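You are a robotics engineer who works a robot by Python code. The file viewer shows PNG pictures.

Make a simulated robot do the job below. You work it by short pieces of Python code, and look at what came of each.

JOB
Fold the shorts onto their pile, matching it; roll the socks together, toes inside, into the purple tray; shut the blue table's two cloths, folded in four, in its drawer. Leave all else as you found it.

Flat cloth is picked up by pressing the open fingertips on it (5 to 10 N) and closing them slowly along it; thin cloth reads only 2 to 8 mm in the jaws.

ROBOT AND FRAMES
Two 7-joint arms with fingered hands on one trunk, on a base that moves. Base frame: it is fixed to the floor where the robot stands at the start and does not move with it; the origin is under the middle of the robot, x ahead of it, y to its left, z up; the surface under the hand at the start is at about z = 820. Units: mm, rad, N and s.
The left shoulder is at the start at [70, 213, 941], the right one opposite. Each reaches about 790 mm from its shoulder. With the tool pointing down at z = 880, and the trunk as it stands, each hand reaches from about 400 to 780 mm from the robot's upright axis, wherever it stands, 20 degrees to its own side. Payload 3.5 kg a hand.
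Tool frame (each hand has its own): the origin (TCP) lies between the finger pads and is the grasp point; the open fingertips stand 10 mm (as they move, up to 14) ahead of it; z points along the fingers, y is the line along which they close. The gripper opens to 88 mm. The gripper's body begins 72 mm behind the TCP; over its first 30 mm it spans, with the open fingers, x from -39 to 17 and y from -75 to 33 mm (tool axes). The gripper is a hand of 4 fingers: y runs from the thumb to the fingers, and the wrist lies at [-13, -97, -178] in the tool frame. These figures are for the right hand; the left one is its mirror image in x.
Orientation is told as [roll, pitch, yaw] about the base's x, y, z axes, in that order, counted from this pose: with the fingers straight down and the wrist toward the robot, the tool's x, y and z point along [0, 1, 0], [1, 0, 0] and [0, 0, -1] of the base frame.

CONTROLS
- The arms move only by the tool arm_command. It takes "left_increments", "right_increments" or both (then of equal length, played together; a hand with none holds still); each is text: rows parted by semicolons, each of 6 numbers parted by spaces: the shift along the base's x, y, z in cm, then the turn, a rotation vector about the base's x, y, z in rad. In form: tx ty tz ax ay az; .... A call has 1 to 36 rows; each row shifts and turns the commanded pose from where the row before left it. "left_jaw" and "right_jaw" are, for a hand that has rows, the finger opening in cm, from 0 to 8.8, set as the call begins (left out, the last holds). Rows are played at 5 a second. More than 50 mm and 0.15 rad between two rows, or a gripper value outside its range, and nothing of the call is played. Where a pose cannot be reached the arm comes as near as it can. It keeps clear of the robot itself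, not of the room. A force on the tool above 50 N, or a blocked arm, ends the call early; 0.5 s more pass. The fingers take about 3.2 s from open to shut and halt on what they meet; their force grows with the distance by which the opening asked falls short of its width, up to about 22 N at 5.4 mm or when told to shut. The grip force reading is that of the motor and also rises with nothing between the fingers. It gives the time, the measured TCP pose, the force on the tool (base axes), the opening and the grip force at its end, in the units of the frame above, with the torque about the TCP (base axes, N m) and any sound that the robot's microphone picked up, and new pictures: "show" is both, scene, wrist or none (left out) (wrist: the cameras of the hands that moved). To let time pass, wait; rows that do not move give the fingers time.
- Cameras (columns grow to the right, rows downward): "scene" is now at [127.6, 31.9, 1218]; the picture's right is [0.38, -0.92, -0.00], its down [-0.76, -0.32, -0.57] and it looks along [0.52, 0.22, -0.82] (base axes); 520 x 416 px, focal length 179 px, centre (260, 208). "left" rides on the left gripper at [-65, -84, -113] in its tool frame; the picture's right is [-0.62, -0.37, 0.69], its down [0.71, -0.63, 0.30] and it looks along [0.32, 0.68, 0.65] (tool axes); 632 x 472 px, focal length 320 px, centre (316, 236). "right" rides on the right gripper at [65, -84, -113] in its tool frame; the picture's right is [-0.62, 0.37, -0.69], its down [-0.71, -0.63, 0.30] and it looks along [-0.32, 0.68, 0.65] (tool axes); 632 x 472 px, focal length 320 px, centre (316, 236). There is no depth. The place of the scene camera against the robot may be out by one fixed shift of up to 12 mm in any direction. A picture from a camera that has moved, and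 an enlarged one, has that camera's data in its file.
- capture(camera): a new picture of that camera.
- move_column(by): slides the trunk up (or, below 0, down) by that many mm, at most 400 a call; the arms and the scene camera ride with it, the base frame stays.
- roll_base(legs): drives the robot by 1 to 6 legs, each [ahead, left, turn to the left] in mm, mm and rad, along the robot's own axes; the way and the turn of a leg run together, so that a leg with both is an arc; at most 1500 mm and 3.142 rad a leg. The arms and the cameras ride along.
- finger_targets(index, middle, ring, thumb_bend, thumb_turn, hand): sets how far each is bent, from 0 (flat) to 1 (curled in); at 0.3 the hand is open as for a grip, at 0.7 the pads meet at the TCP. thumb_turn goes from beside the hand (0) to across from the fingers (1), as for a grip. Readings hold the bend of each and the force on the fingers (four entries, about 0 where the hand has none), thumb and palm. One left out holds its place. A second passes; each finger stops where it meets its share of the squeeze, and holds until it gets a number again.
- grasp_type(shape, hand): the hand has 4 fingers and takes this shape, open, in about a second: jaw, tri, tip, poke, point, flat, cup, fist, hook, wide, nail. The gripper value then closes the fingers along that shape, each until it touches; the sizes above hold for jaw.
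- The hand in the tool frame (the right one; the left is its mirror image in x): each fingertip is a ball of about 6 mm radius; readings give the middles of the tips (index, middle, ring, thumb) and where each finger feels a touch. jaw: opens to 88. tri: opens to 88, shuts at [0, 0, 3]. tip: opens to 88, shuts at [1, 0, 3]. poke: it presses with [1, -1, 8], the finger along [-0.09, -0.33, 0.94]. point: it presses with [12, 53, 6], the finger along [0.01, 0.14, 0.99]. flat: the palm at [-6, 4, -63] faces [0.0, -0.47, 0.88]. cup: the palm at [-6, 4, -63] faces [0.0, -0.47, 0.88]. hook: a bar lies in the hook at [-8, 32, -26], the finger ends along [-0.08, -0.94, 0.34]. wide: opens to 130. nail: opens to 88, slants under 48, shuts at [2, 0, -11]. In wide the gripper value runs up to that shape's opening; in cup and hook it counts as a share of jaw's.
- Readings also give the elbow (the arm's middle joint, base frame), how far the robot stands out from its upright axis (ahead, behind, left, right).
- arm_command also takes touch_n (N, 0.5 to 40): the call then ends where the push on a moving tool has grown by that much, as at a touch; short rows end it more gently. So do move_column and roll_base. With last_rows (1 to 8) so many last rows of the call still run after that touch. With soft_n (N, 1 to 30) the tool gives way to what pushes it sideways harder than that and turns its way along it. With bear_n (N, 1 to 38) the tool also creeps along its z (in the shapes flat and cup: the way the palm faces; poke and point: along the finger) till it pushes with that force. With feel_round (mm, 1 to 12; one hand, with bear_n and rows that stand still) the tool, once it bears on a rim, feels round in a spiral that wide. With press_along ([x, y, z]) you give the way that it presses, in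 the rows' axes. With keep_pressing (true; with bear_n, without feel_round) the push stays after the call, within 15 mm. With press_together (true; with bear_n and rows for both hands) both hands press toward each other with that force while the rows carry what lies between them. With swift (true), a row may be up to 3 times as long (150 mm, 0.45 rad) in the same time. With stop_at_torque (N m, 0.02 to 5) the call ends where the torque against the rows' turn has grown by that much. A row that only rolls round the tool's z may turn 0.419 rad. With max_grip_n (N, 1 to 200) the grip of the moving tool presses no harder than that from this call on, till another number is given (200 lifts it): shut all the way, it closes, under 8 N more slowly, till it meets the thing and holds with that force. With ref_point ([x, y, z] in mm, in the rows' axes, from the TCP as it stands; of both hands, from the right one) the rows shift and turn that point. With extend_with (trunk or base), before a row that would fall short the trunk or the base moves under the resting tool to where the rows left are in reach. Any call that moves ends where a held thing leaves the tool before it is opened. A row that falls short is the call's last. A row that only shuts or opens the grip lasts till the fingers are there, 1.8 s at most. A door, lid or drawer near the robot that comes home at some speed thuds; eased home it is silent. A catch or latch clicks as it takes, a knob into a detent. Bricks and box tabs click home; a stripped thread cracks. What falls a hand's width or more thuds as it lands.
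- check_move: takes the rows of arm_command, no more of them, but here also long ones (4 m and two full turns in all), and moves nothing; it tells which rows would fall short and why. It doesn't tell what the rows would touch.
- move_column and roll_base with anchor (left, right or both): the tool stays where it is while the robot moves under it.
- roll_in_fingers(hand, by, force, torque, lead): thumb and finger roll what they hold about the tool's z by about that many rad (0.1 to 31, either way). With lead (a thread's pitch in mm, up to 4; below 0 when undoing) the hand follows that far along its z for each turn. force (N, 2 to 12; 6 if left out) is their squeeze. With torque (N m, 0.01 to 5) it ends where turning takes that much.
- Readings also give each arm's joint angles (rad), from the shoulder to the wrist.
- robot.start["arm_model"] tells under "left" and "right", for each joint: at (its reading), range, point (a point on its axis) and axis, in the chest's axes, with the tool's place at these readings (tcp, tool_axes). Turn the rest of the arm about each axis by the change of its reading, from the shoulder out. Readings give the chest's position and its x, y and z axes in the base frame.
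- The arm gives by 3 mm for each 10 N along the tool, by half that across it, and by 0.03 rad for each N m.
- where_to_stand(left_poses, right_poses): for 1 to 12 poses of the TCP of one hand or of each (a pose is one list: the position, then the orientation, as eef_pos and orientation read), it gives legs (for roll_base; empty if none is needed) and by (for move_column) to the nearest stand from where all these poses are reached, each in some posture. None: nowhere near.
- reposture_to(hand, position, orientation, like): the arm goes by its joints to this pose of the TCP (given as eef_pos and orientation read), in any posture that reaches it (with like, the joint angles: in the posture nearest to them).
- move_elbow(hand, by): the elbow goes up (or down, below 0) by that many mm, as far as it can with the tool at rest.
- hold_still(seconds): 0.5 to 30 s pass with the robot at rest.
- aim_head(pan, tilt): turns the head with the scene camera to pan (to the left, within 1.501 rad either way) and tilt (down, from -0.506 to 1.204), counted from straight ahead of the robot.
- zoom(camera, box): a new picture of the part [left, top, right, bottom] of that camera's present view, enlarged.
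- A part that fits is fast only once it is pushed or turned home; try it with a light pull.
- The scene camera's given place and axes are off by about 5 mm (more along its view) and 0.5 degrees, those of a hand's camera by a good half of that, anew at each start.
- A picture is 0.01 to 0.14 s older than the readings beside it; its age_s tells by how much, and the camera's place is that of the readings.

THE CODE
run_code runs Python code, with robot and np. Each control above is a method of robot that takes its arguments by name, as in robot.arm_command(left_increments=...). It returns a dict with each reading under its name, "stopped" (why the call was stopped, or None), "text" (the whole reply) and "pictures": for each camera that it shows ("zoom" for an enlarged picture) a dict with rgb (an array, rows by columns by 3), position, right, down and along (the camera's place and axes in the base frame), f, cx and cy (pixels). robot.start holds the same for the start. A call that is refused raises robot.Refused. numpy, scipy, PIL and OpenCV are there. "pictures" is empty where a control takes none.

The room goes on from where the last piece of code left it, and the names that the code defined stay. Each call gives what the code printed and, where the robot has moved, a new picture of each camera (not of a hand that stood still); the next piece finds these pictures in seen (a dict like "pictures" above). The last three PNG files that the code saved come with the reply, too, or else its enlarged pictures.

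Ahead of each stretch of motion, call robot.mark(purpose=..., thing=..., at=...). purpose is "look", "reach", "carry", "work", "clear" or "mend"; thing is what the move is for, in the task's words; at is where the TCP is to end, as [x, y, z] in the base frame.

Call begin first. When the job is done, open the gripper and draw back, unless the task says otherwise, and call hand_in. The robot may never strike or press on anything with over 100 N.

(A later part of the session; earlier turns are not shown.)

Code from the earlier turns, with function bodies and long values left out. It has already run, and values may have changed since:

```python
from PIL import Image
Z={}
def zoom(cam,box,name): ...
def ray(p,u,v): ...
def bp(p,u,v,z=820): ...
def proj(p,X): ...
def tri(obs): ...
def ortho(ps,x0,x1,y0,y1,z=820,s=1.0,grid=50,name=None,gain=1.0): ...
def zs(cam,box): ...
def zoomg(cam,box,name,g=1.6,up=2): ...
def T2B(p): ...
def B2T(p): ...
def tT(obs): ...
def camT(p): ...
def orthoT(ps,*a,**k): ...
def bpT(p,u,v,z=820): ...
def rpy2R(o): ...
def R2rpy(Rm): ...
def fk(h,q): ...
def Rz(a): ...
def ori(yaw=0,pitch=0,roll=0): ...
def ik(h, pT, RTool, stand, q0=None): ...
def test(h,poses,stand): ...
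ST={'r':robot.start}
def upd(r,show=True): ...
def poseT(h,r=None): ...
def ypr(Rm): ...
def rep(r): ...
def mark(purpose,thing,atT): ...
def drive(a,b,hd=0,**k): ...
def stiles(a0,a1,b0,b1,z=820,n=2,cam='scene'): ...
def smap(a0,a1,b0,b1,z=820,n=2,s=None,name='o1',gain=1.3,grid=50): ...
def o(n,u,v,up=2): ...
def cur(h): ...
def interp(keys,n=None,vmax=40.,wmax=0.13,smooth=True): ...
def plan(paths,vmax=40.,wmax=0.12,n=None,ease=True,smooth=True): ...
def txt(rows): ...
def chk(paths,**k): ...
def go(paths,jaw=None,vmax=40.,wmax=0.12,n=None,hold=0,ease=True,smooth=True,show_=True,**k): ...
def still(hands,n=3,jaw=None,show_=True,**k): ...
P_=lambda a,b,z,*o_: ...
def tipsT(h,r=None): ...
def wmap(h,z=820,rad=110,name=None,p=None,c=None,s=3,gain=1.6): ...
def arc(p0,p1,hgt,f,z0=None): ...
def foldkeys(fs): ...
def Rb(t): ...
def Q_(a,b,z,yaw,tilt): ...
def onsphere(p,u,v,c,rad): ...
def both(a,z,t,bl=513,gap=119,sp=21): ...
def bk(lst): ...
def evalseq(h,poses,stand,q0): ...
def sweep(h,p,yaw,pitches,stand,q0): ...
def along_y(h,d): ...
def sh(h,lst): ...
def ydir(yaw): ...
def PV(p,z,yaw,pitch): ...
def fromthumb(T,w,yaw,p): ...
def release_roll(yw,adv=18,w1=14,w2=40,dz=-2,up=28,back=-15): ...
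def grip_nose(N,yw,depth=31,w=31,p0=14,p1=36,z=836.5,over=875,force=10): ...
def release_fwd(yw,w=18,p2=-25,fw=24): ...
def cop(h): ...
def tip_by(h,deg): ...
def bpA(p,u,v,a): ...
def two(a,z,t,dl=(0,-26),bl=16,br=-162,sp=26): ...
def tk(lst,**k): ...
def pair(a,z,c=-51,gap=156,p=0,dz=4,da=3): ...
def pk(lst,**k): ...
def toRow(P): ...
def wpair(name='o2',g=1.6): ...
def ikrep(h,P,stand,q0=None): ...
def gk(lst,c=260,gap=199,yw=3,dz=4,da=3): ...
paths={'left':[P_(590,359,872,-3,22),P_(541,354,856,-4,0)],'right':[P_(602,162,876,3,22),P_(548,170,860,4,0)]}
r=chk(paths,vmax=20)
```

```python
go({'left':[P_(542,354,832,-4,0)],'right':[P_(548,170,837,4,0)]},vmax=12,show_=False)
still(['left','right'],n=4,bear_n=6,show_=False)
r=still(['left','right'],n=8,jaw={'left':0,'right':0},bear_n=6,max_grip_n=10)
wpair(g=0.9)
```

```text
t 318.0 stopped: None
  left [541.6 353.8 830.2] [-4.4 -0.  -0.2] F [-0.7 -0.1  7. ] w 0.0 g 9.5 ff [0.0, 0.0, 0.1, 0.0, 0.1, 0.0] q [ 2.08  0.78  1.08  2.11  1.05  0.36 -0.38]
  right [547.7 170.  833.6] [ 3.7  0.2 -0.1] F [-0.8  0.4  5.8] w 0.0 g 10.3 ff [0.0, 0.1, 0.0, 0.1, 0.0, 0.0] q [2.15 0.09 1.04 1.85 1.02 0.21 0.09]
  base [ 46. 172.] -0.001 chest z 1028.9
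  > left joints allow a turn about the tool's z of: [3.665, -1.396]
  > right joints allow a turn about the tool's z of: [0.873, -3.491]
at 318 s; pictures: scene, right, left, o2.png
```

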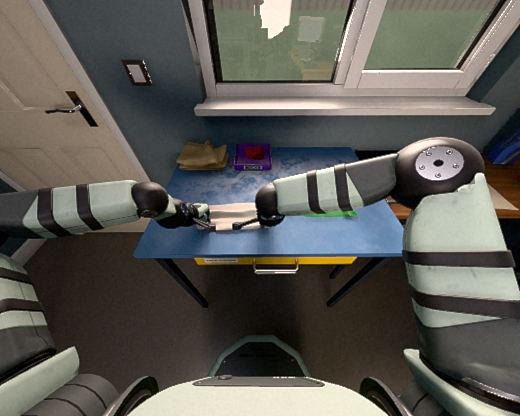

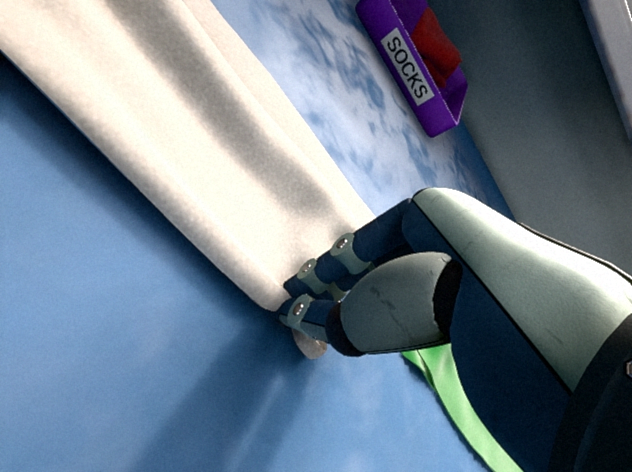

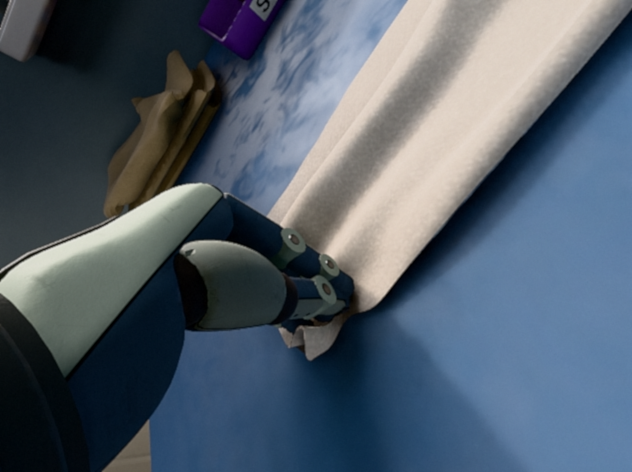

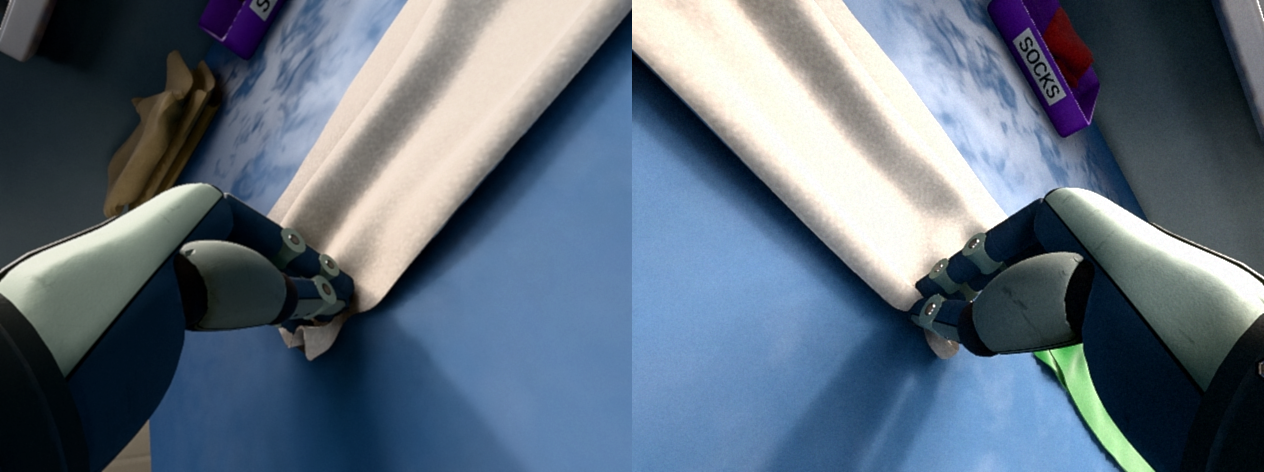

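```python
print(np.round(tipsT('left'),1)); print(np.round(tipsT('right'),1))
print([l for l in ST['r']['text'].split('\n') if l.startswith('left_') and ('finger' in l or 'touch' in l or 'bend' in l)])
zoomg('left',[255,240,405,370],'o1',g=1.3,up=1.6)
zoomg('right',[235,245,385,375],'o2',g=1.0,up=1.6)
```

```text
[[542.8 347.8 826.2]
 [542.5 362.8 827.2]
 [542.2 376.8 828.9]
 [540.9 355.3 826.6]]
[[551.2 176.  829.9]
 [551.6 161.7 830.9]
 [547.8 147.3 833.9]
 [540.3 170.1 830.3]]
['left_bend: [0.7, 0.72, 0.72, 0.32, 1.0]', 'left_finger forces: [0.0, 0.0, 0.1, 0.0, 0.1, 0.0]', 'left_fingertips: [[-5.8, 1.6, 4.0], [9.1, 0.2, 3.0], [23.0, -1.2, 1.2], [1.5, -0.9, 3.6]]']
at 318 s; pictures: o1.png, o2.png
```

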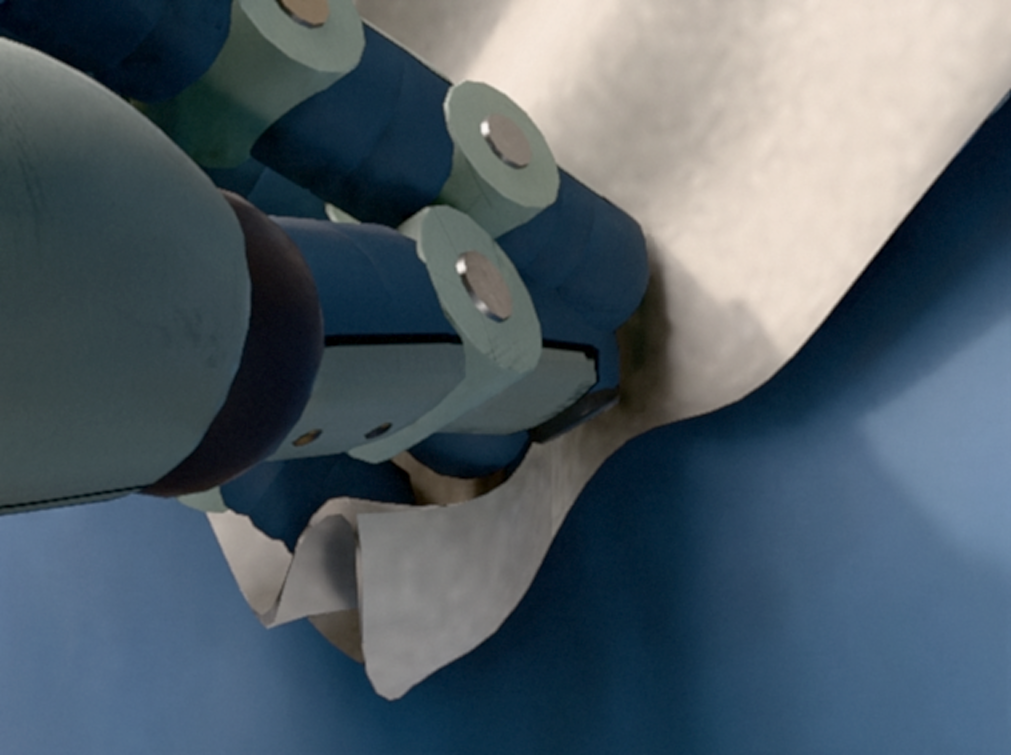

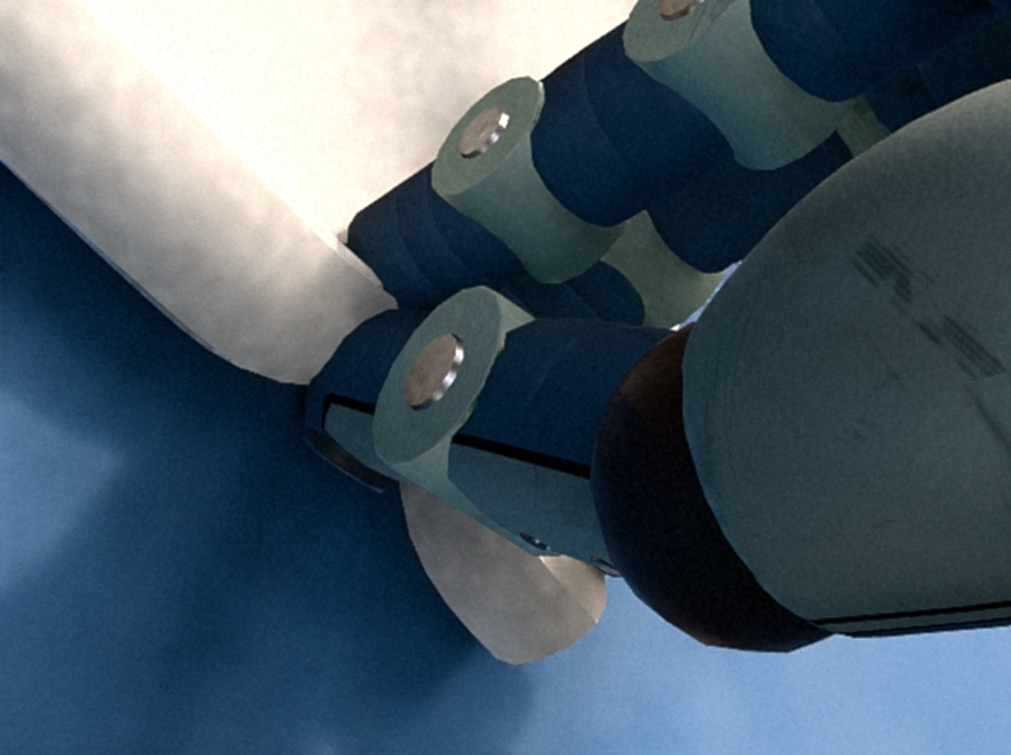

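```python
mark('mend','grey cloth: left pinch again',[558,350,830])
go({'left':[P_(544,353,846,-4,0),P_(556,348,848,-4,0)]},jaw={'left':34},n=6,ease=False)
wmap('left',z=824,rad=80,s=5,gain=1.0,c=(570,335),name='o1');
```

```text
t 319.6 stopped: None
  left [555.7 348.2 844.8] [-3.8 -0.3  0.3] F [ 0.1 -0.1 -0.1] w 34.3 g 0.1 ff [0.0, 0.1, 0.0, 0.0, 0.1, 0.1] q [ 2.11  0.73  1.1   2.04  1.08  0.3  -0.38]
  right [548.2 170.1 833.5] [ 3.7  0.1 -0.1] F [-1.4  0.1  6.6] w 0.0 g 9.9 ff [0.1, 0.0, 0.1, 0.0, 0.1, 0.0] q [2.15 0.09 1.04 1.85 1.03 0.21 0.09]
  base [ 46. 172.] -0.001 chest z 1028.8
  > left joints allow a turn about the tool's z of: [3.84, -1.047]
at 320 s; pictures: scene, left, o1.png
```

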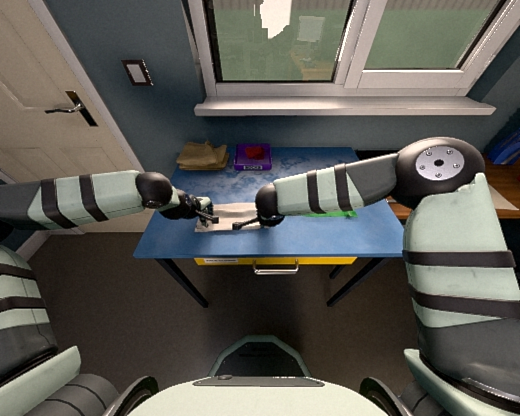

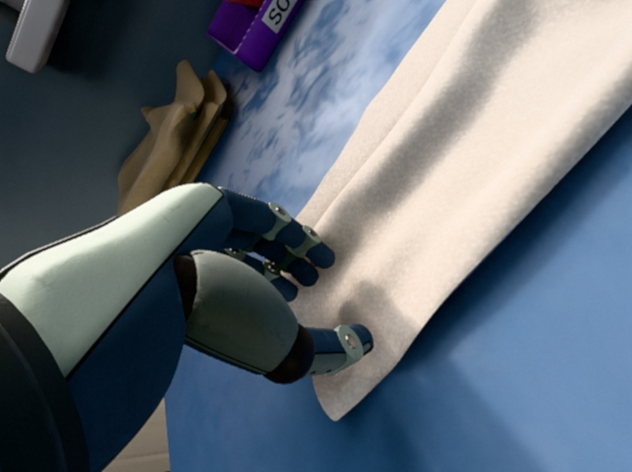

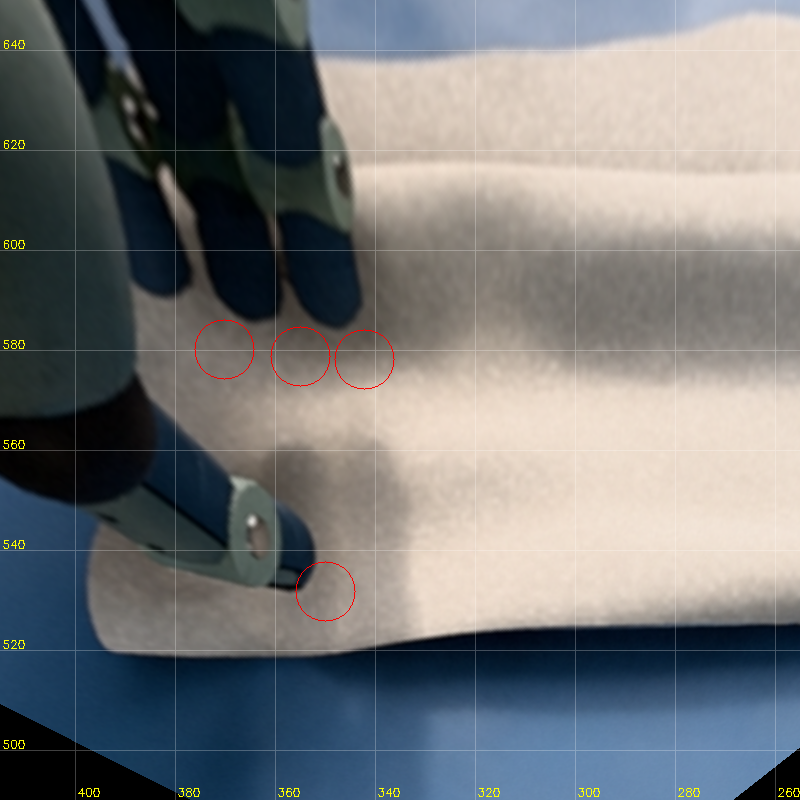

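```python
go({'left':[P_(549,350,832,-4,0)]},n=3,show_=False)
still(['left'],n=4,bear_n=7,show_=False)
r=still(['left'],n=8,jaw={'left':0},bear_n=7,max_grip_n=10)
print([l for l in ST['r']['text'].split('\n') if l.startswith('left_') and ('finger' in l or 'touch' in l or 'bend' in l)])
zoomg('left',[255,240,405,370],'o1',g=1.3,up=1.6);
```

```text
t 324.9 stopped: None
  left [549.5 349.  831. ] [-3.9  0.5 -0.3] F [-0.1 -1.   6.4] w 0.0 g 10.2 ff [0.1, 0.0, 0.0, 0.0, 0.0, 0.1] q [ 2.08  0.75  1.07  2.08  1.04  0.36 -0.38]
  right [547.7 169.9 833.6] [ 3.7  0.2 -0.1] F [-0.9  0.7  6. ] w 0.0 g 10.1 ff [0.0, 0.1, 0.1, 0.0, 0.1, 0.0] q [2.15 0.09 1.04 1.85 1.02 0.21 0.09]
  base [ 46. 172.] -0.001 chest z 1028.9
  > left joints allow a turn about the tool's z of: [3.665, -1.222]
['left_bend: [0.7, 0.7, 0.72, 0.69, 1.0]', 'left_finger forces: [0.1, 0.0, 0.0, 0.0, 0.0, 0.1]', 'left_fingertips: [[-5.6, 2.8, 4.6], [9.2, 4.1, 4.3], [22.8, -1.2, 1.3], [-1.1, -9.4, 2.6]]']
at 325 s; pictures: scene, left, o1.png
```

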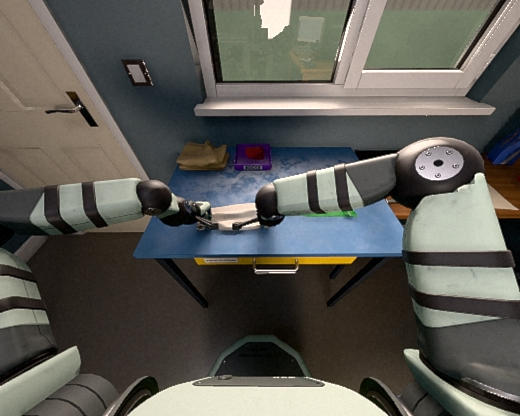

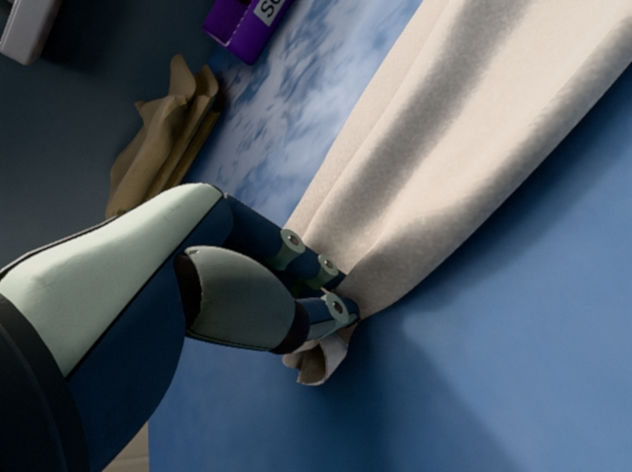

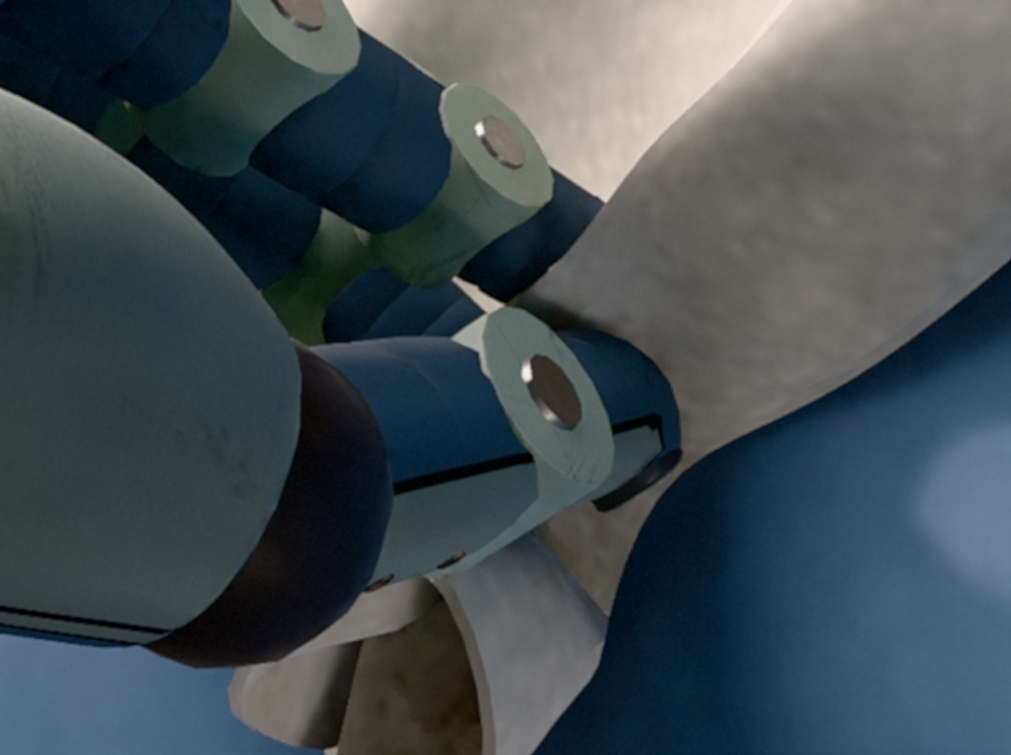

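```python
paths={'left':[P_(553,349,880,-4,0),P_(590,348,940,-4,0),P_(632,348,952,-4,0)],'right':[P_(552,170,890,4,0),P_(590,170,958,4,0),P_(634,169,972,4,0)]}
r=chk(paths,vmax=25)
if 'every row is in reach' in r['text']:
    mark('mend','grey cloth: let both layers hang',[632,348,952])
    go(paths,vmax=25,hold=2)
    zoomg('scene',[170,150,310,250],'o1',g=1.2,up=2)
    wpair(g=1.2)
```

```text
9 rows: every row is in reach
left fingertips at the last pose, as now bent (base frame): [[581.0, 428.0, 944.0], [581.0, 444.0, 944.0], [575.0, 457.0, 947.0], [569.0, 432.0, 945.0]]
right fingertips at the last pose, as now bent (base frame): [[607.0, 261.0, 964.0], [610.0, 247.0, 965.0], [608.0, 232.0, 968.0], [597.0, 254.0, 965.0]]
t 327.3 stopped: None
  left [631.3 349.4 948.5] [-3.8 -0.2  0.1] F [ 0.  -0.6 -0.2] w 0.0 g 10.1 ff [0.0, 0.0, 0.0, 0.0, 0.0, 0.0] q [ 2.23  0.58  1.14  1.6   1.11 -0.02 -0.61]
  right [634.1 168.6 968.3] [ 3.8 -0.1  0.1] F [-0.1  0.2 -0.5] w 0.0 g 10.1 ff [0.0, 0.1, 0.0, 0.1, 0.0, 0.1] q [ 2.31  0.04  1.02  1.33  1.02 -0.22 -0.29]
  base [ 46. 172.] -0.001 chest z 1029.0
  > left joints allow a turn about the tool's z of: [2.094, -1.047]
  > right joints allow a turn about the tool's z of: [0.524, -1.745]
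at 328 s; pictures: scene, right, left, o1.png, o2.png
```

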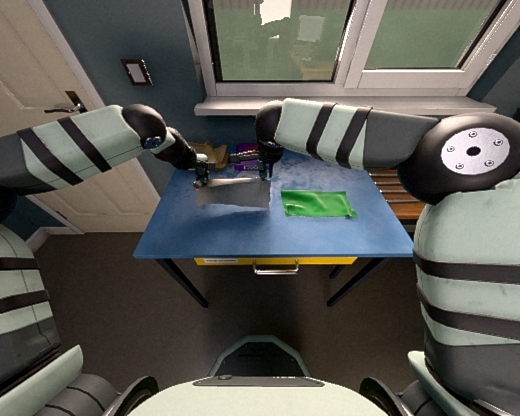

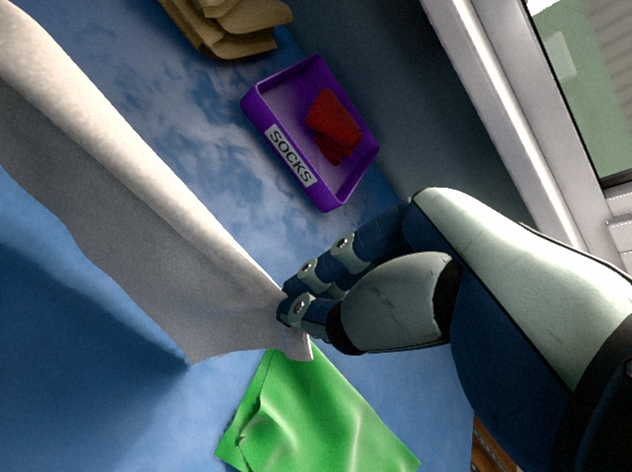

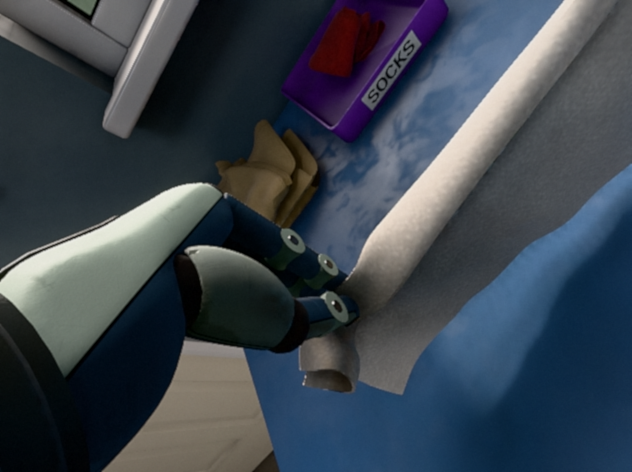

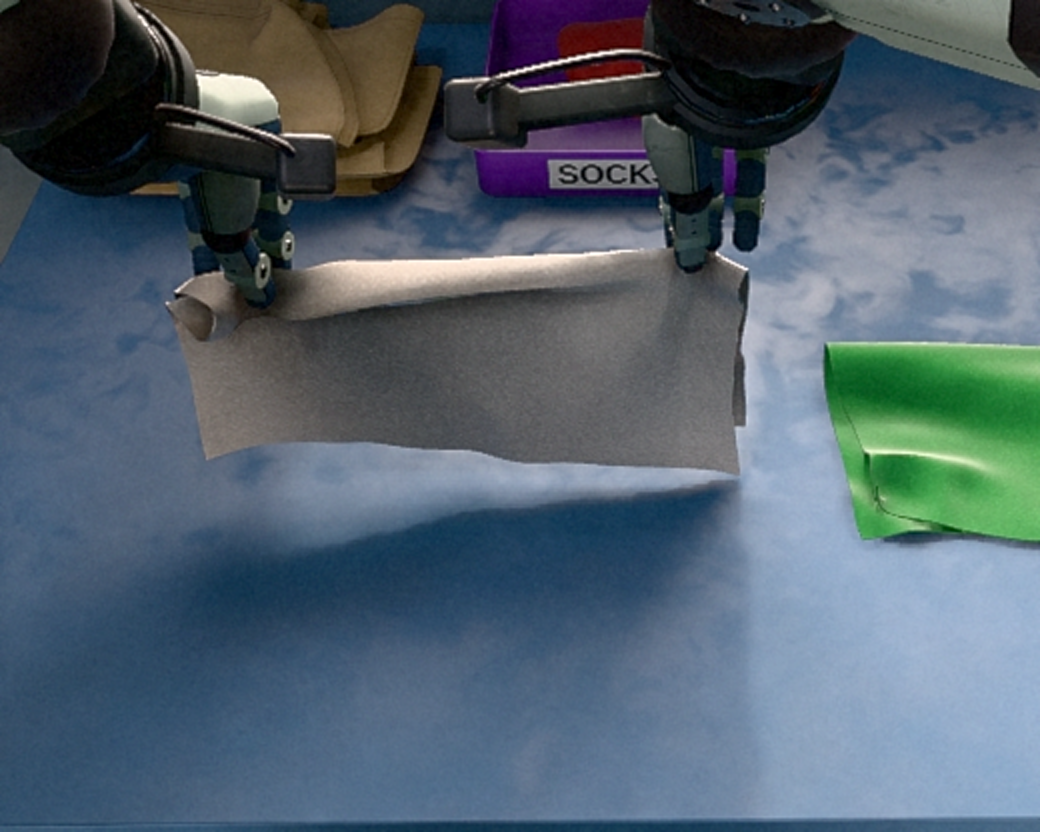

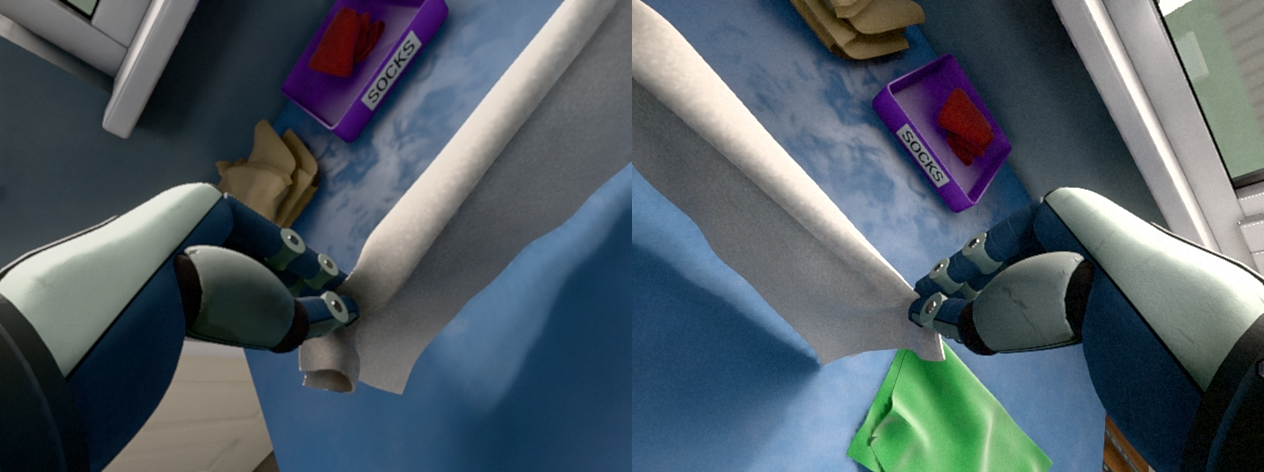

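```python
pl=robot.capture(camera='left')['pictures']['left']; pr=robot.capture(camera='right')['pictures']['right']
z=Z['o1']
print('BL',tT([(z,205/2,458/2),(pl,402,394)]))
print('BR',tT([(z,738/2,473/2),(pr,190,365)]))
for nm,(u,v) in dict(BL=(205,458),BR=(738,473),BRback=(745,425),TR=(748,270),mid=(470,452)).items(): print(nm,[np.round(bpA(z,u/2,v/2,a)) for a in (610,630,650)])
zoomg('scene',[255,172,285,216],'o1',g=1.5,up=2)
zoomg('left',[280,320,420,410],'o2',g=1.5,up=1.6);
```

```text
BL (array([610.3, 396.4, 844.8]), [array([-1.2, -0.4]), array([ 1.4, -0.9])])
BR (array([623.7, 139.5, 817.9]), [array([ 0.1, -0.1]), array([-0.1, -0. ])])
BL [array([610., 395., 845.]), array([630., 406., 822.]), array([650., 416., 800.])]
BR [array([610., 141., 833.]), array([630., 139., 811.]), array([650., 137., 788.])]
BRback [array([610., 139., 867.]), array([630., 137., 846.]), array([650., 135., 825.])]
TR [array([610., 142., 960.]), array([630., 140., 943.]), array([650., 138., 927.])]
mid [array([610., 269., 849.]), array([630., 273., 827.]), array([650., 277., 805.])]
at 328 s; pictures: o1.png, o2.png
```

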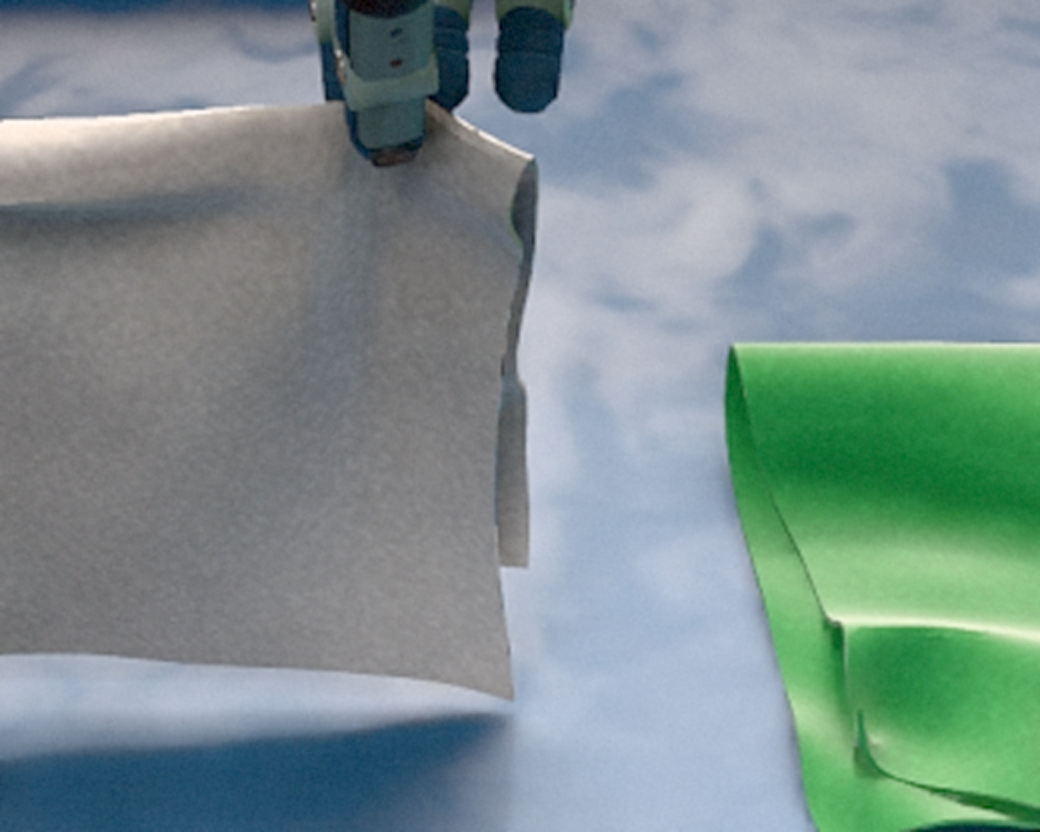

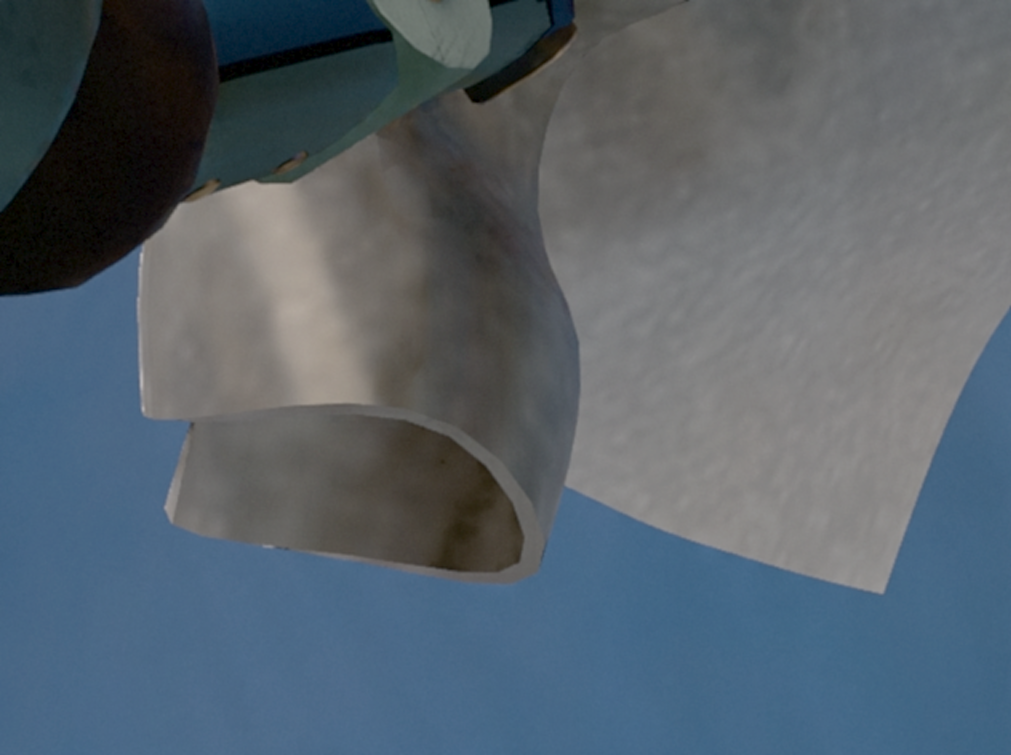

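```python
paths={'left':[P_(600,348,918,-4,0),P_(555,348,868,-4,0),P_(524,348,836,-4,0)],'right':[P_(592,170,950,4,0),P_(535,170,890,4,0),P_(497,170,843,4,0)]}
r=chk(paths,vmax=22)
if 'every row is in reach' in r['text']:
    mark('carry','grey cloth: lay it down folded in half',[524,348,836])
    go(paths,vmax=22)
    smap(440,700,90,430,name='o1',gain=1.0)
    a=wmap('left',z=822,rad=100,s=3,gain=1.0,c=(570,320)); b=wmap('right',z=826,rad=100,s=3,gain=0.9,c=(570,200))
    Image.fromarray(np.concatenate([a,b],1)).save('o2.png')
```

```text
10 rows: every row is in reach
left fingertips at the last pose, as now bent (base frame): [[475.0, 412.0, 831.0], [475.0, 427.0, 831.0], [469.0, 440.0, 836.0], [464.0, 416.0, 832.0]]
right fingertips at the last pose, as now bent (base frame): [[471.0, 243.0, 839.0], [474.0, 229.0, 839.0], [472.0, 215.0, 843.0], [462.0, 236.0, 840.0]]
t 330.8 stopped: None
  left [524.1 347.8 836. ] [-4.5 -0.   0.1] F [0.4 0.1 1.2] w 0.0 g 10.3 ff [0.1, 0.1, 0.0, 0.1, 0.0, 0.0] q [ 2.13  0.77  1.08  2.19  1.09  0.36 -0.29]
  right [497.  170.2 842.8] [ 4.2 -0.1 -0.3] F [-0.3  0.1 -0.2] w 0.0 g 10.4 ff [0.1, 0.0, 0.1, 0.1, 0.1, 0.0] q [2.22 0.09 1.1  2.05 1.11 0.22 0.27]
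  base [ 46. 172.] -0.001 chest z 1029.3
  > left joints allow a turn about the tool's z of: [3.665, -2.443]
  > right joints allow a turn about the tool's z of: [0.873, -3.316]
at 331 s; pictures: scene, right, left, o1.png, o2.png
```

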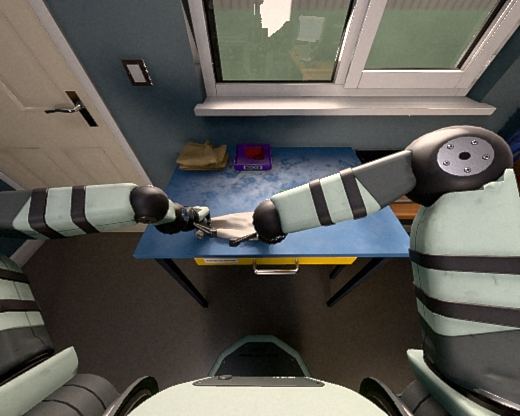

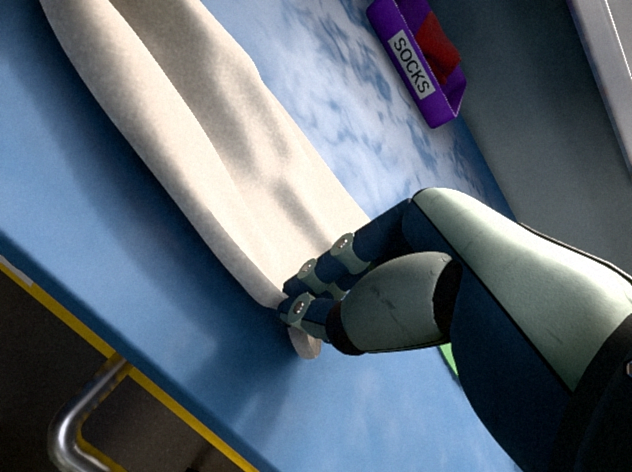

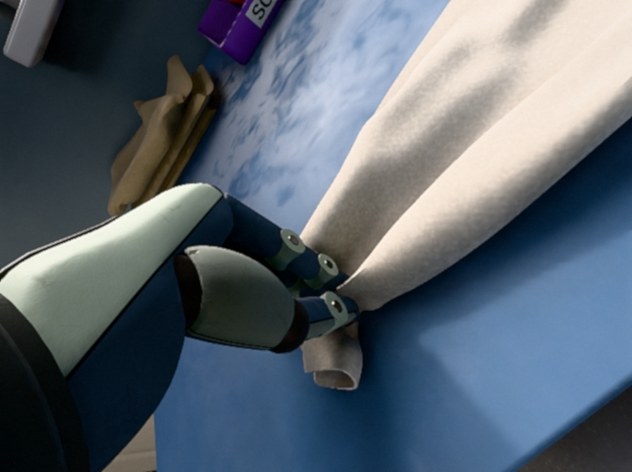

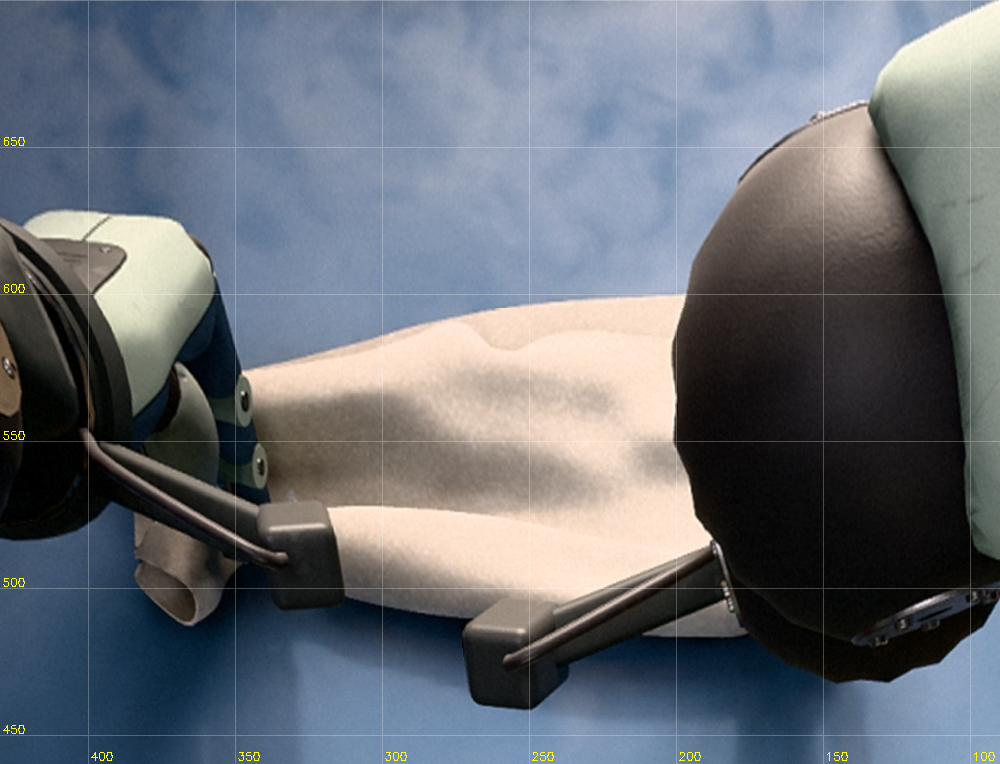

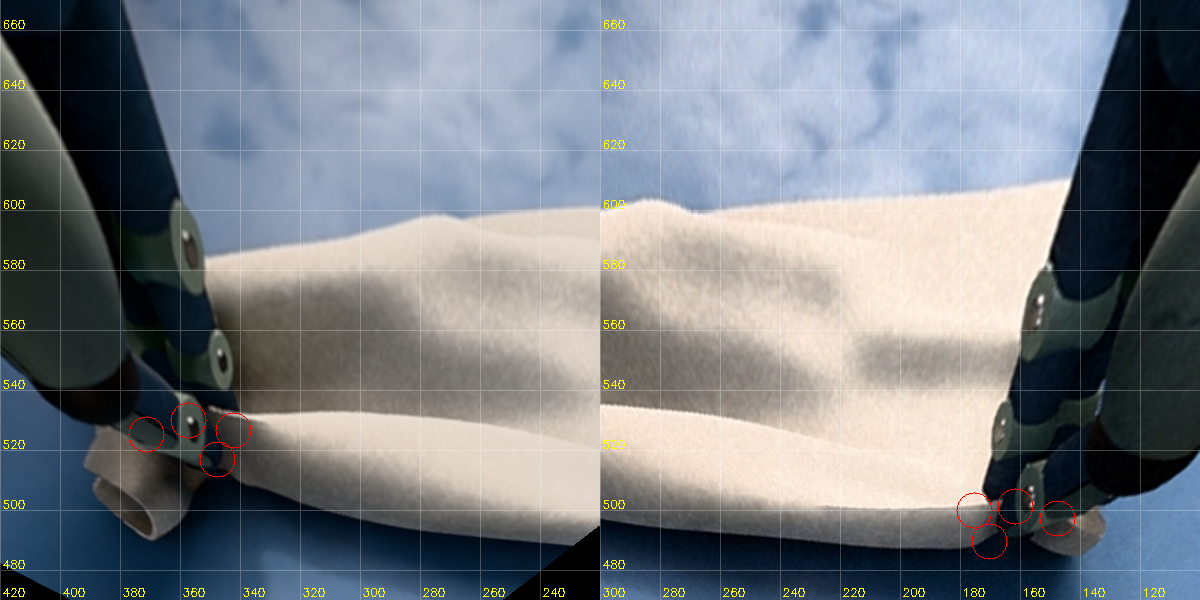

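```python
zoomg('scene',[186,205,256,250],'o1',g=1.0,up=2)
zoomg('left',[270,100,520,410],'o2',g=1.0,up=1.8)
zoomg('right',[0,0,330,250],'o3',g=0.6,up=1.6);
```

```text
at 331 s; pictures: o1.png, o2.png, o3.png
```

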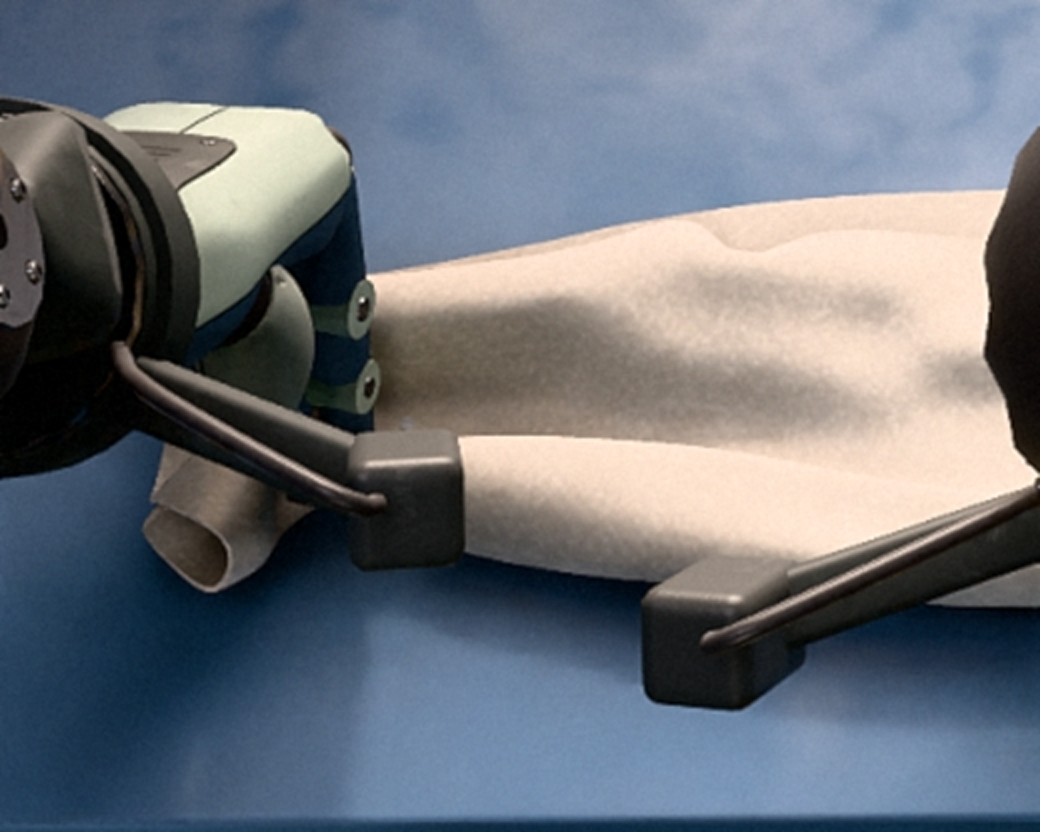

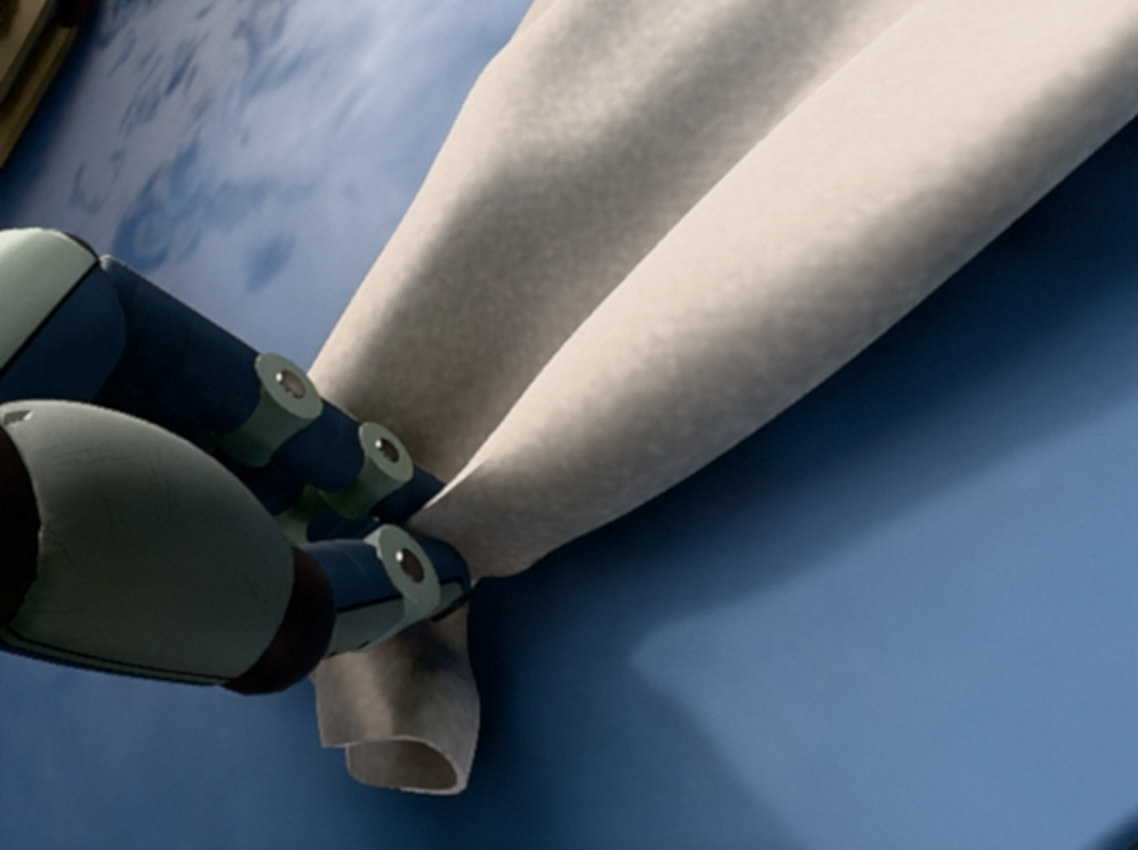

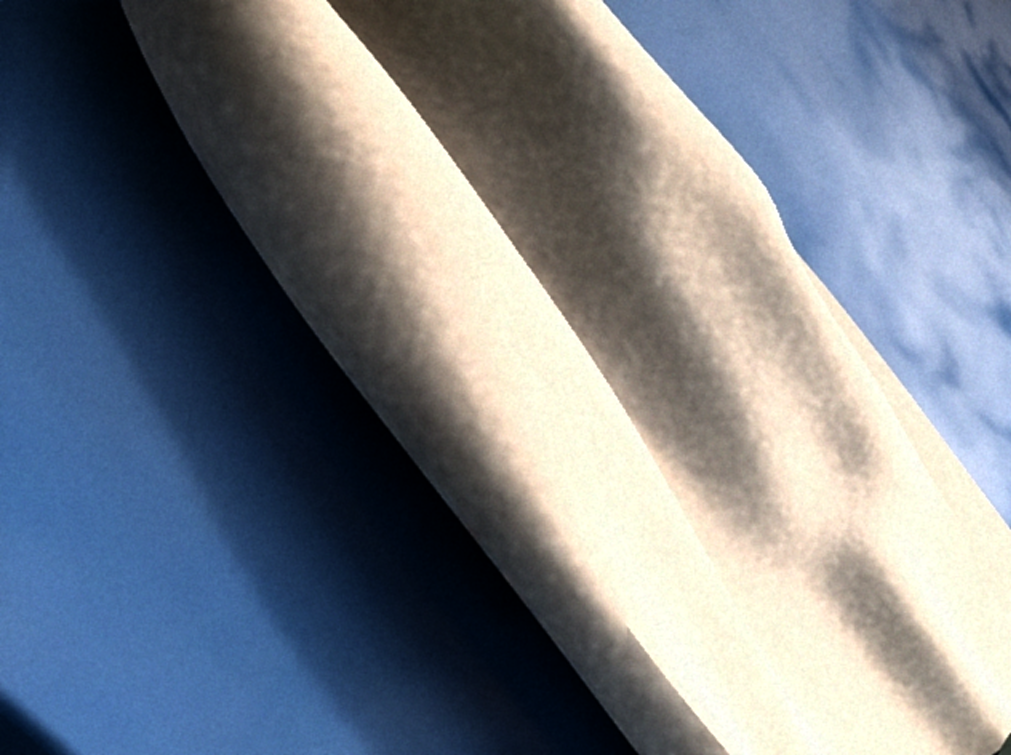

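```python
paths={'left':[P_(560,348,895,-4,12),P_(680,348,945,-4,42)],'right':[P_(545,170,915,4,12),P_(668,169,975,4,42)]}
r=chk(paths,vmax=30)
if 'every row is in reach' in r['text']:
    mark('mend','grey cloth: lift to free the folded-under end',[680,348,945])
    go(paths,vmax=30,hold=2)
    zoomg('scene',[170,150,310,250],'o1',g=1.2,up=2)
    wpair(g=1.2)
```

```text
9 rows: every row is in reach
left fingertips at the last pose, as now bent (base frame): [[631.0, 434.0, 944.0], [631.0, 449.0, 944.0], [623.0, 462.0, 944.0], [622.0, 438.0, 937.0]]
right fingertips at the last pose, as now bent (base frame): [[642.0, 266.0, 974.0], [645.0, 252.0, 974.0], [642.0, 237.0, 974.0], [635.0, 259.0, 968.0]]
t 333.4 stopped: None
  left [680.9 348.9 944.3] [-3.4 41.5 -0.2] F [-0. -1.  0.] w 0.0 g 9.8 ff [0.0, 0.1, 0.0, 0.0, 0.0, 0.1] q [ 2.05  0.83  1.01  1.96  0.32  0.88 -0.94]
  right [668.3 169.1 975.1] [ 4.  42.2  0.1] F [-0.4  0.9 -0.6] w 0.0 g 10.4 ff [0.1, 0.0, 0.1, 0.1, 0.0, 0.0] q [2.28 0.06 0.92 1.77 0.91 0.8  0.05]
  base [ 46. 172.] -0.001 chest z 1028.7
  > left joints allow a turn about the tool's z of: [3.491, -0.524]
  > right joints allow a turn about the tool's z of: [0.873, -3.142]
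at 335 s; pictures: scene, right, left, o1.png, o2.png
```

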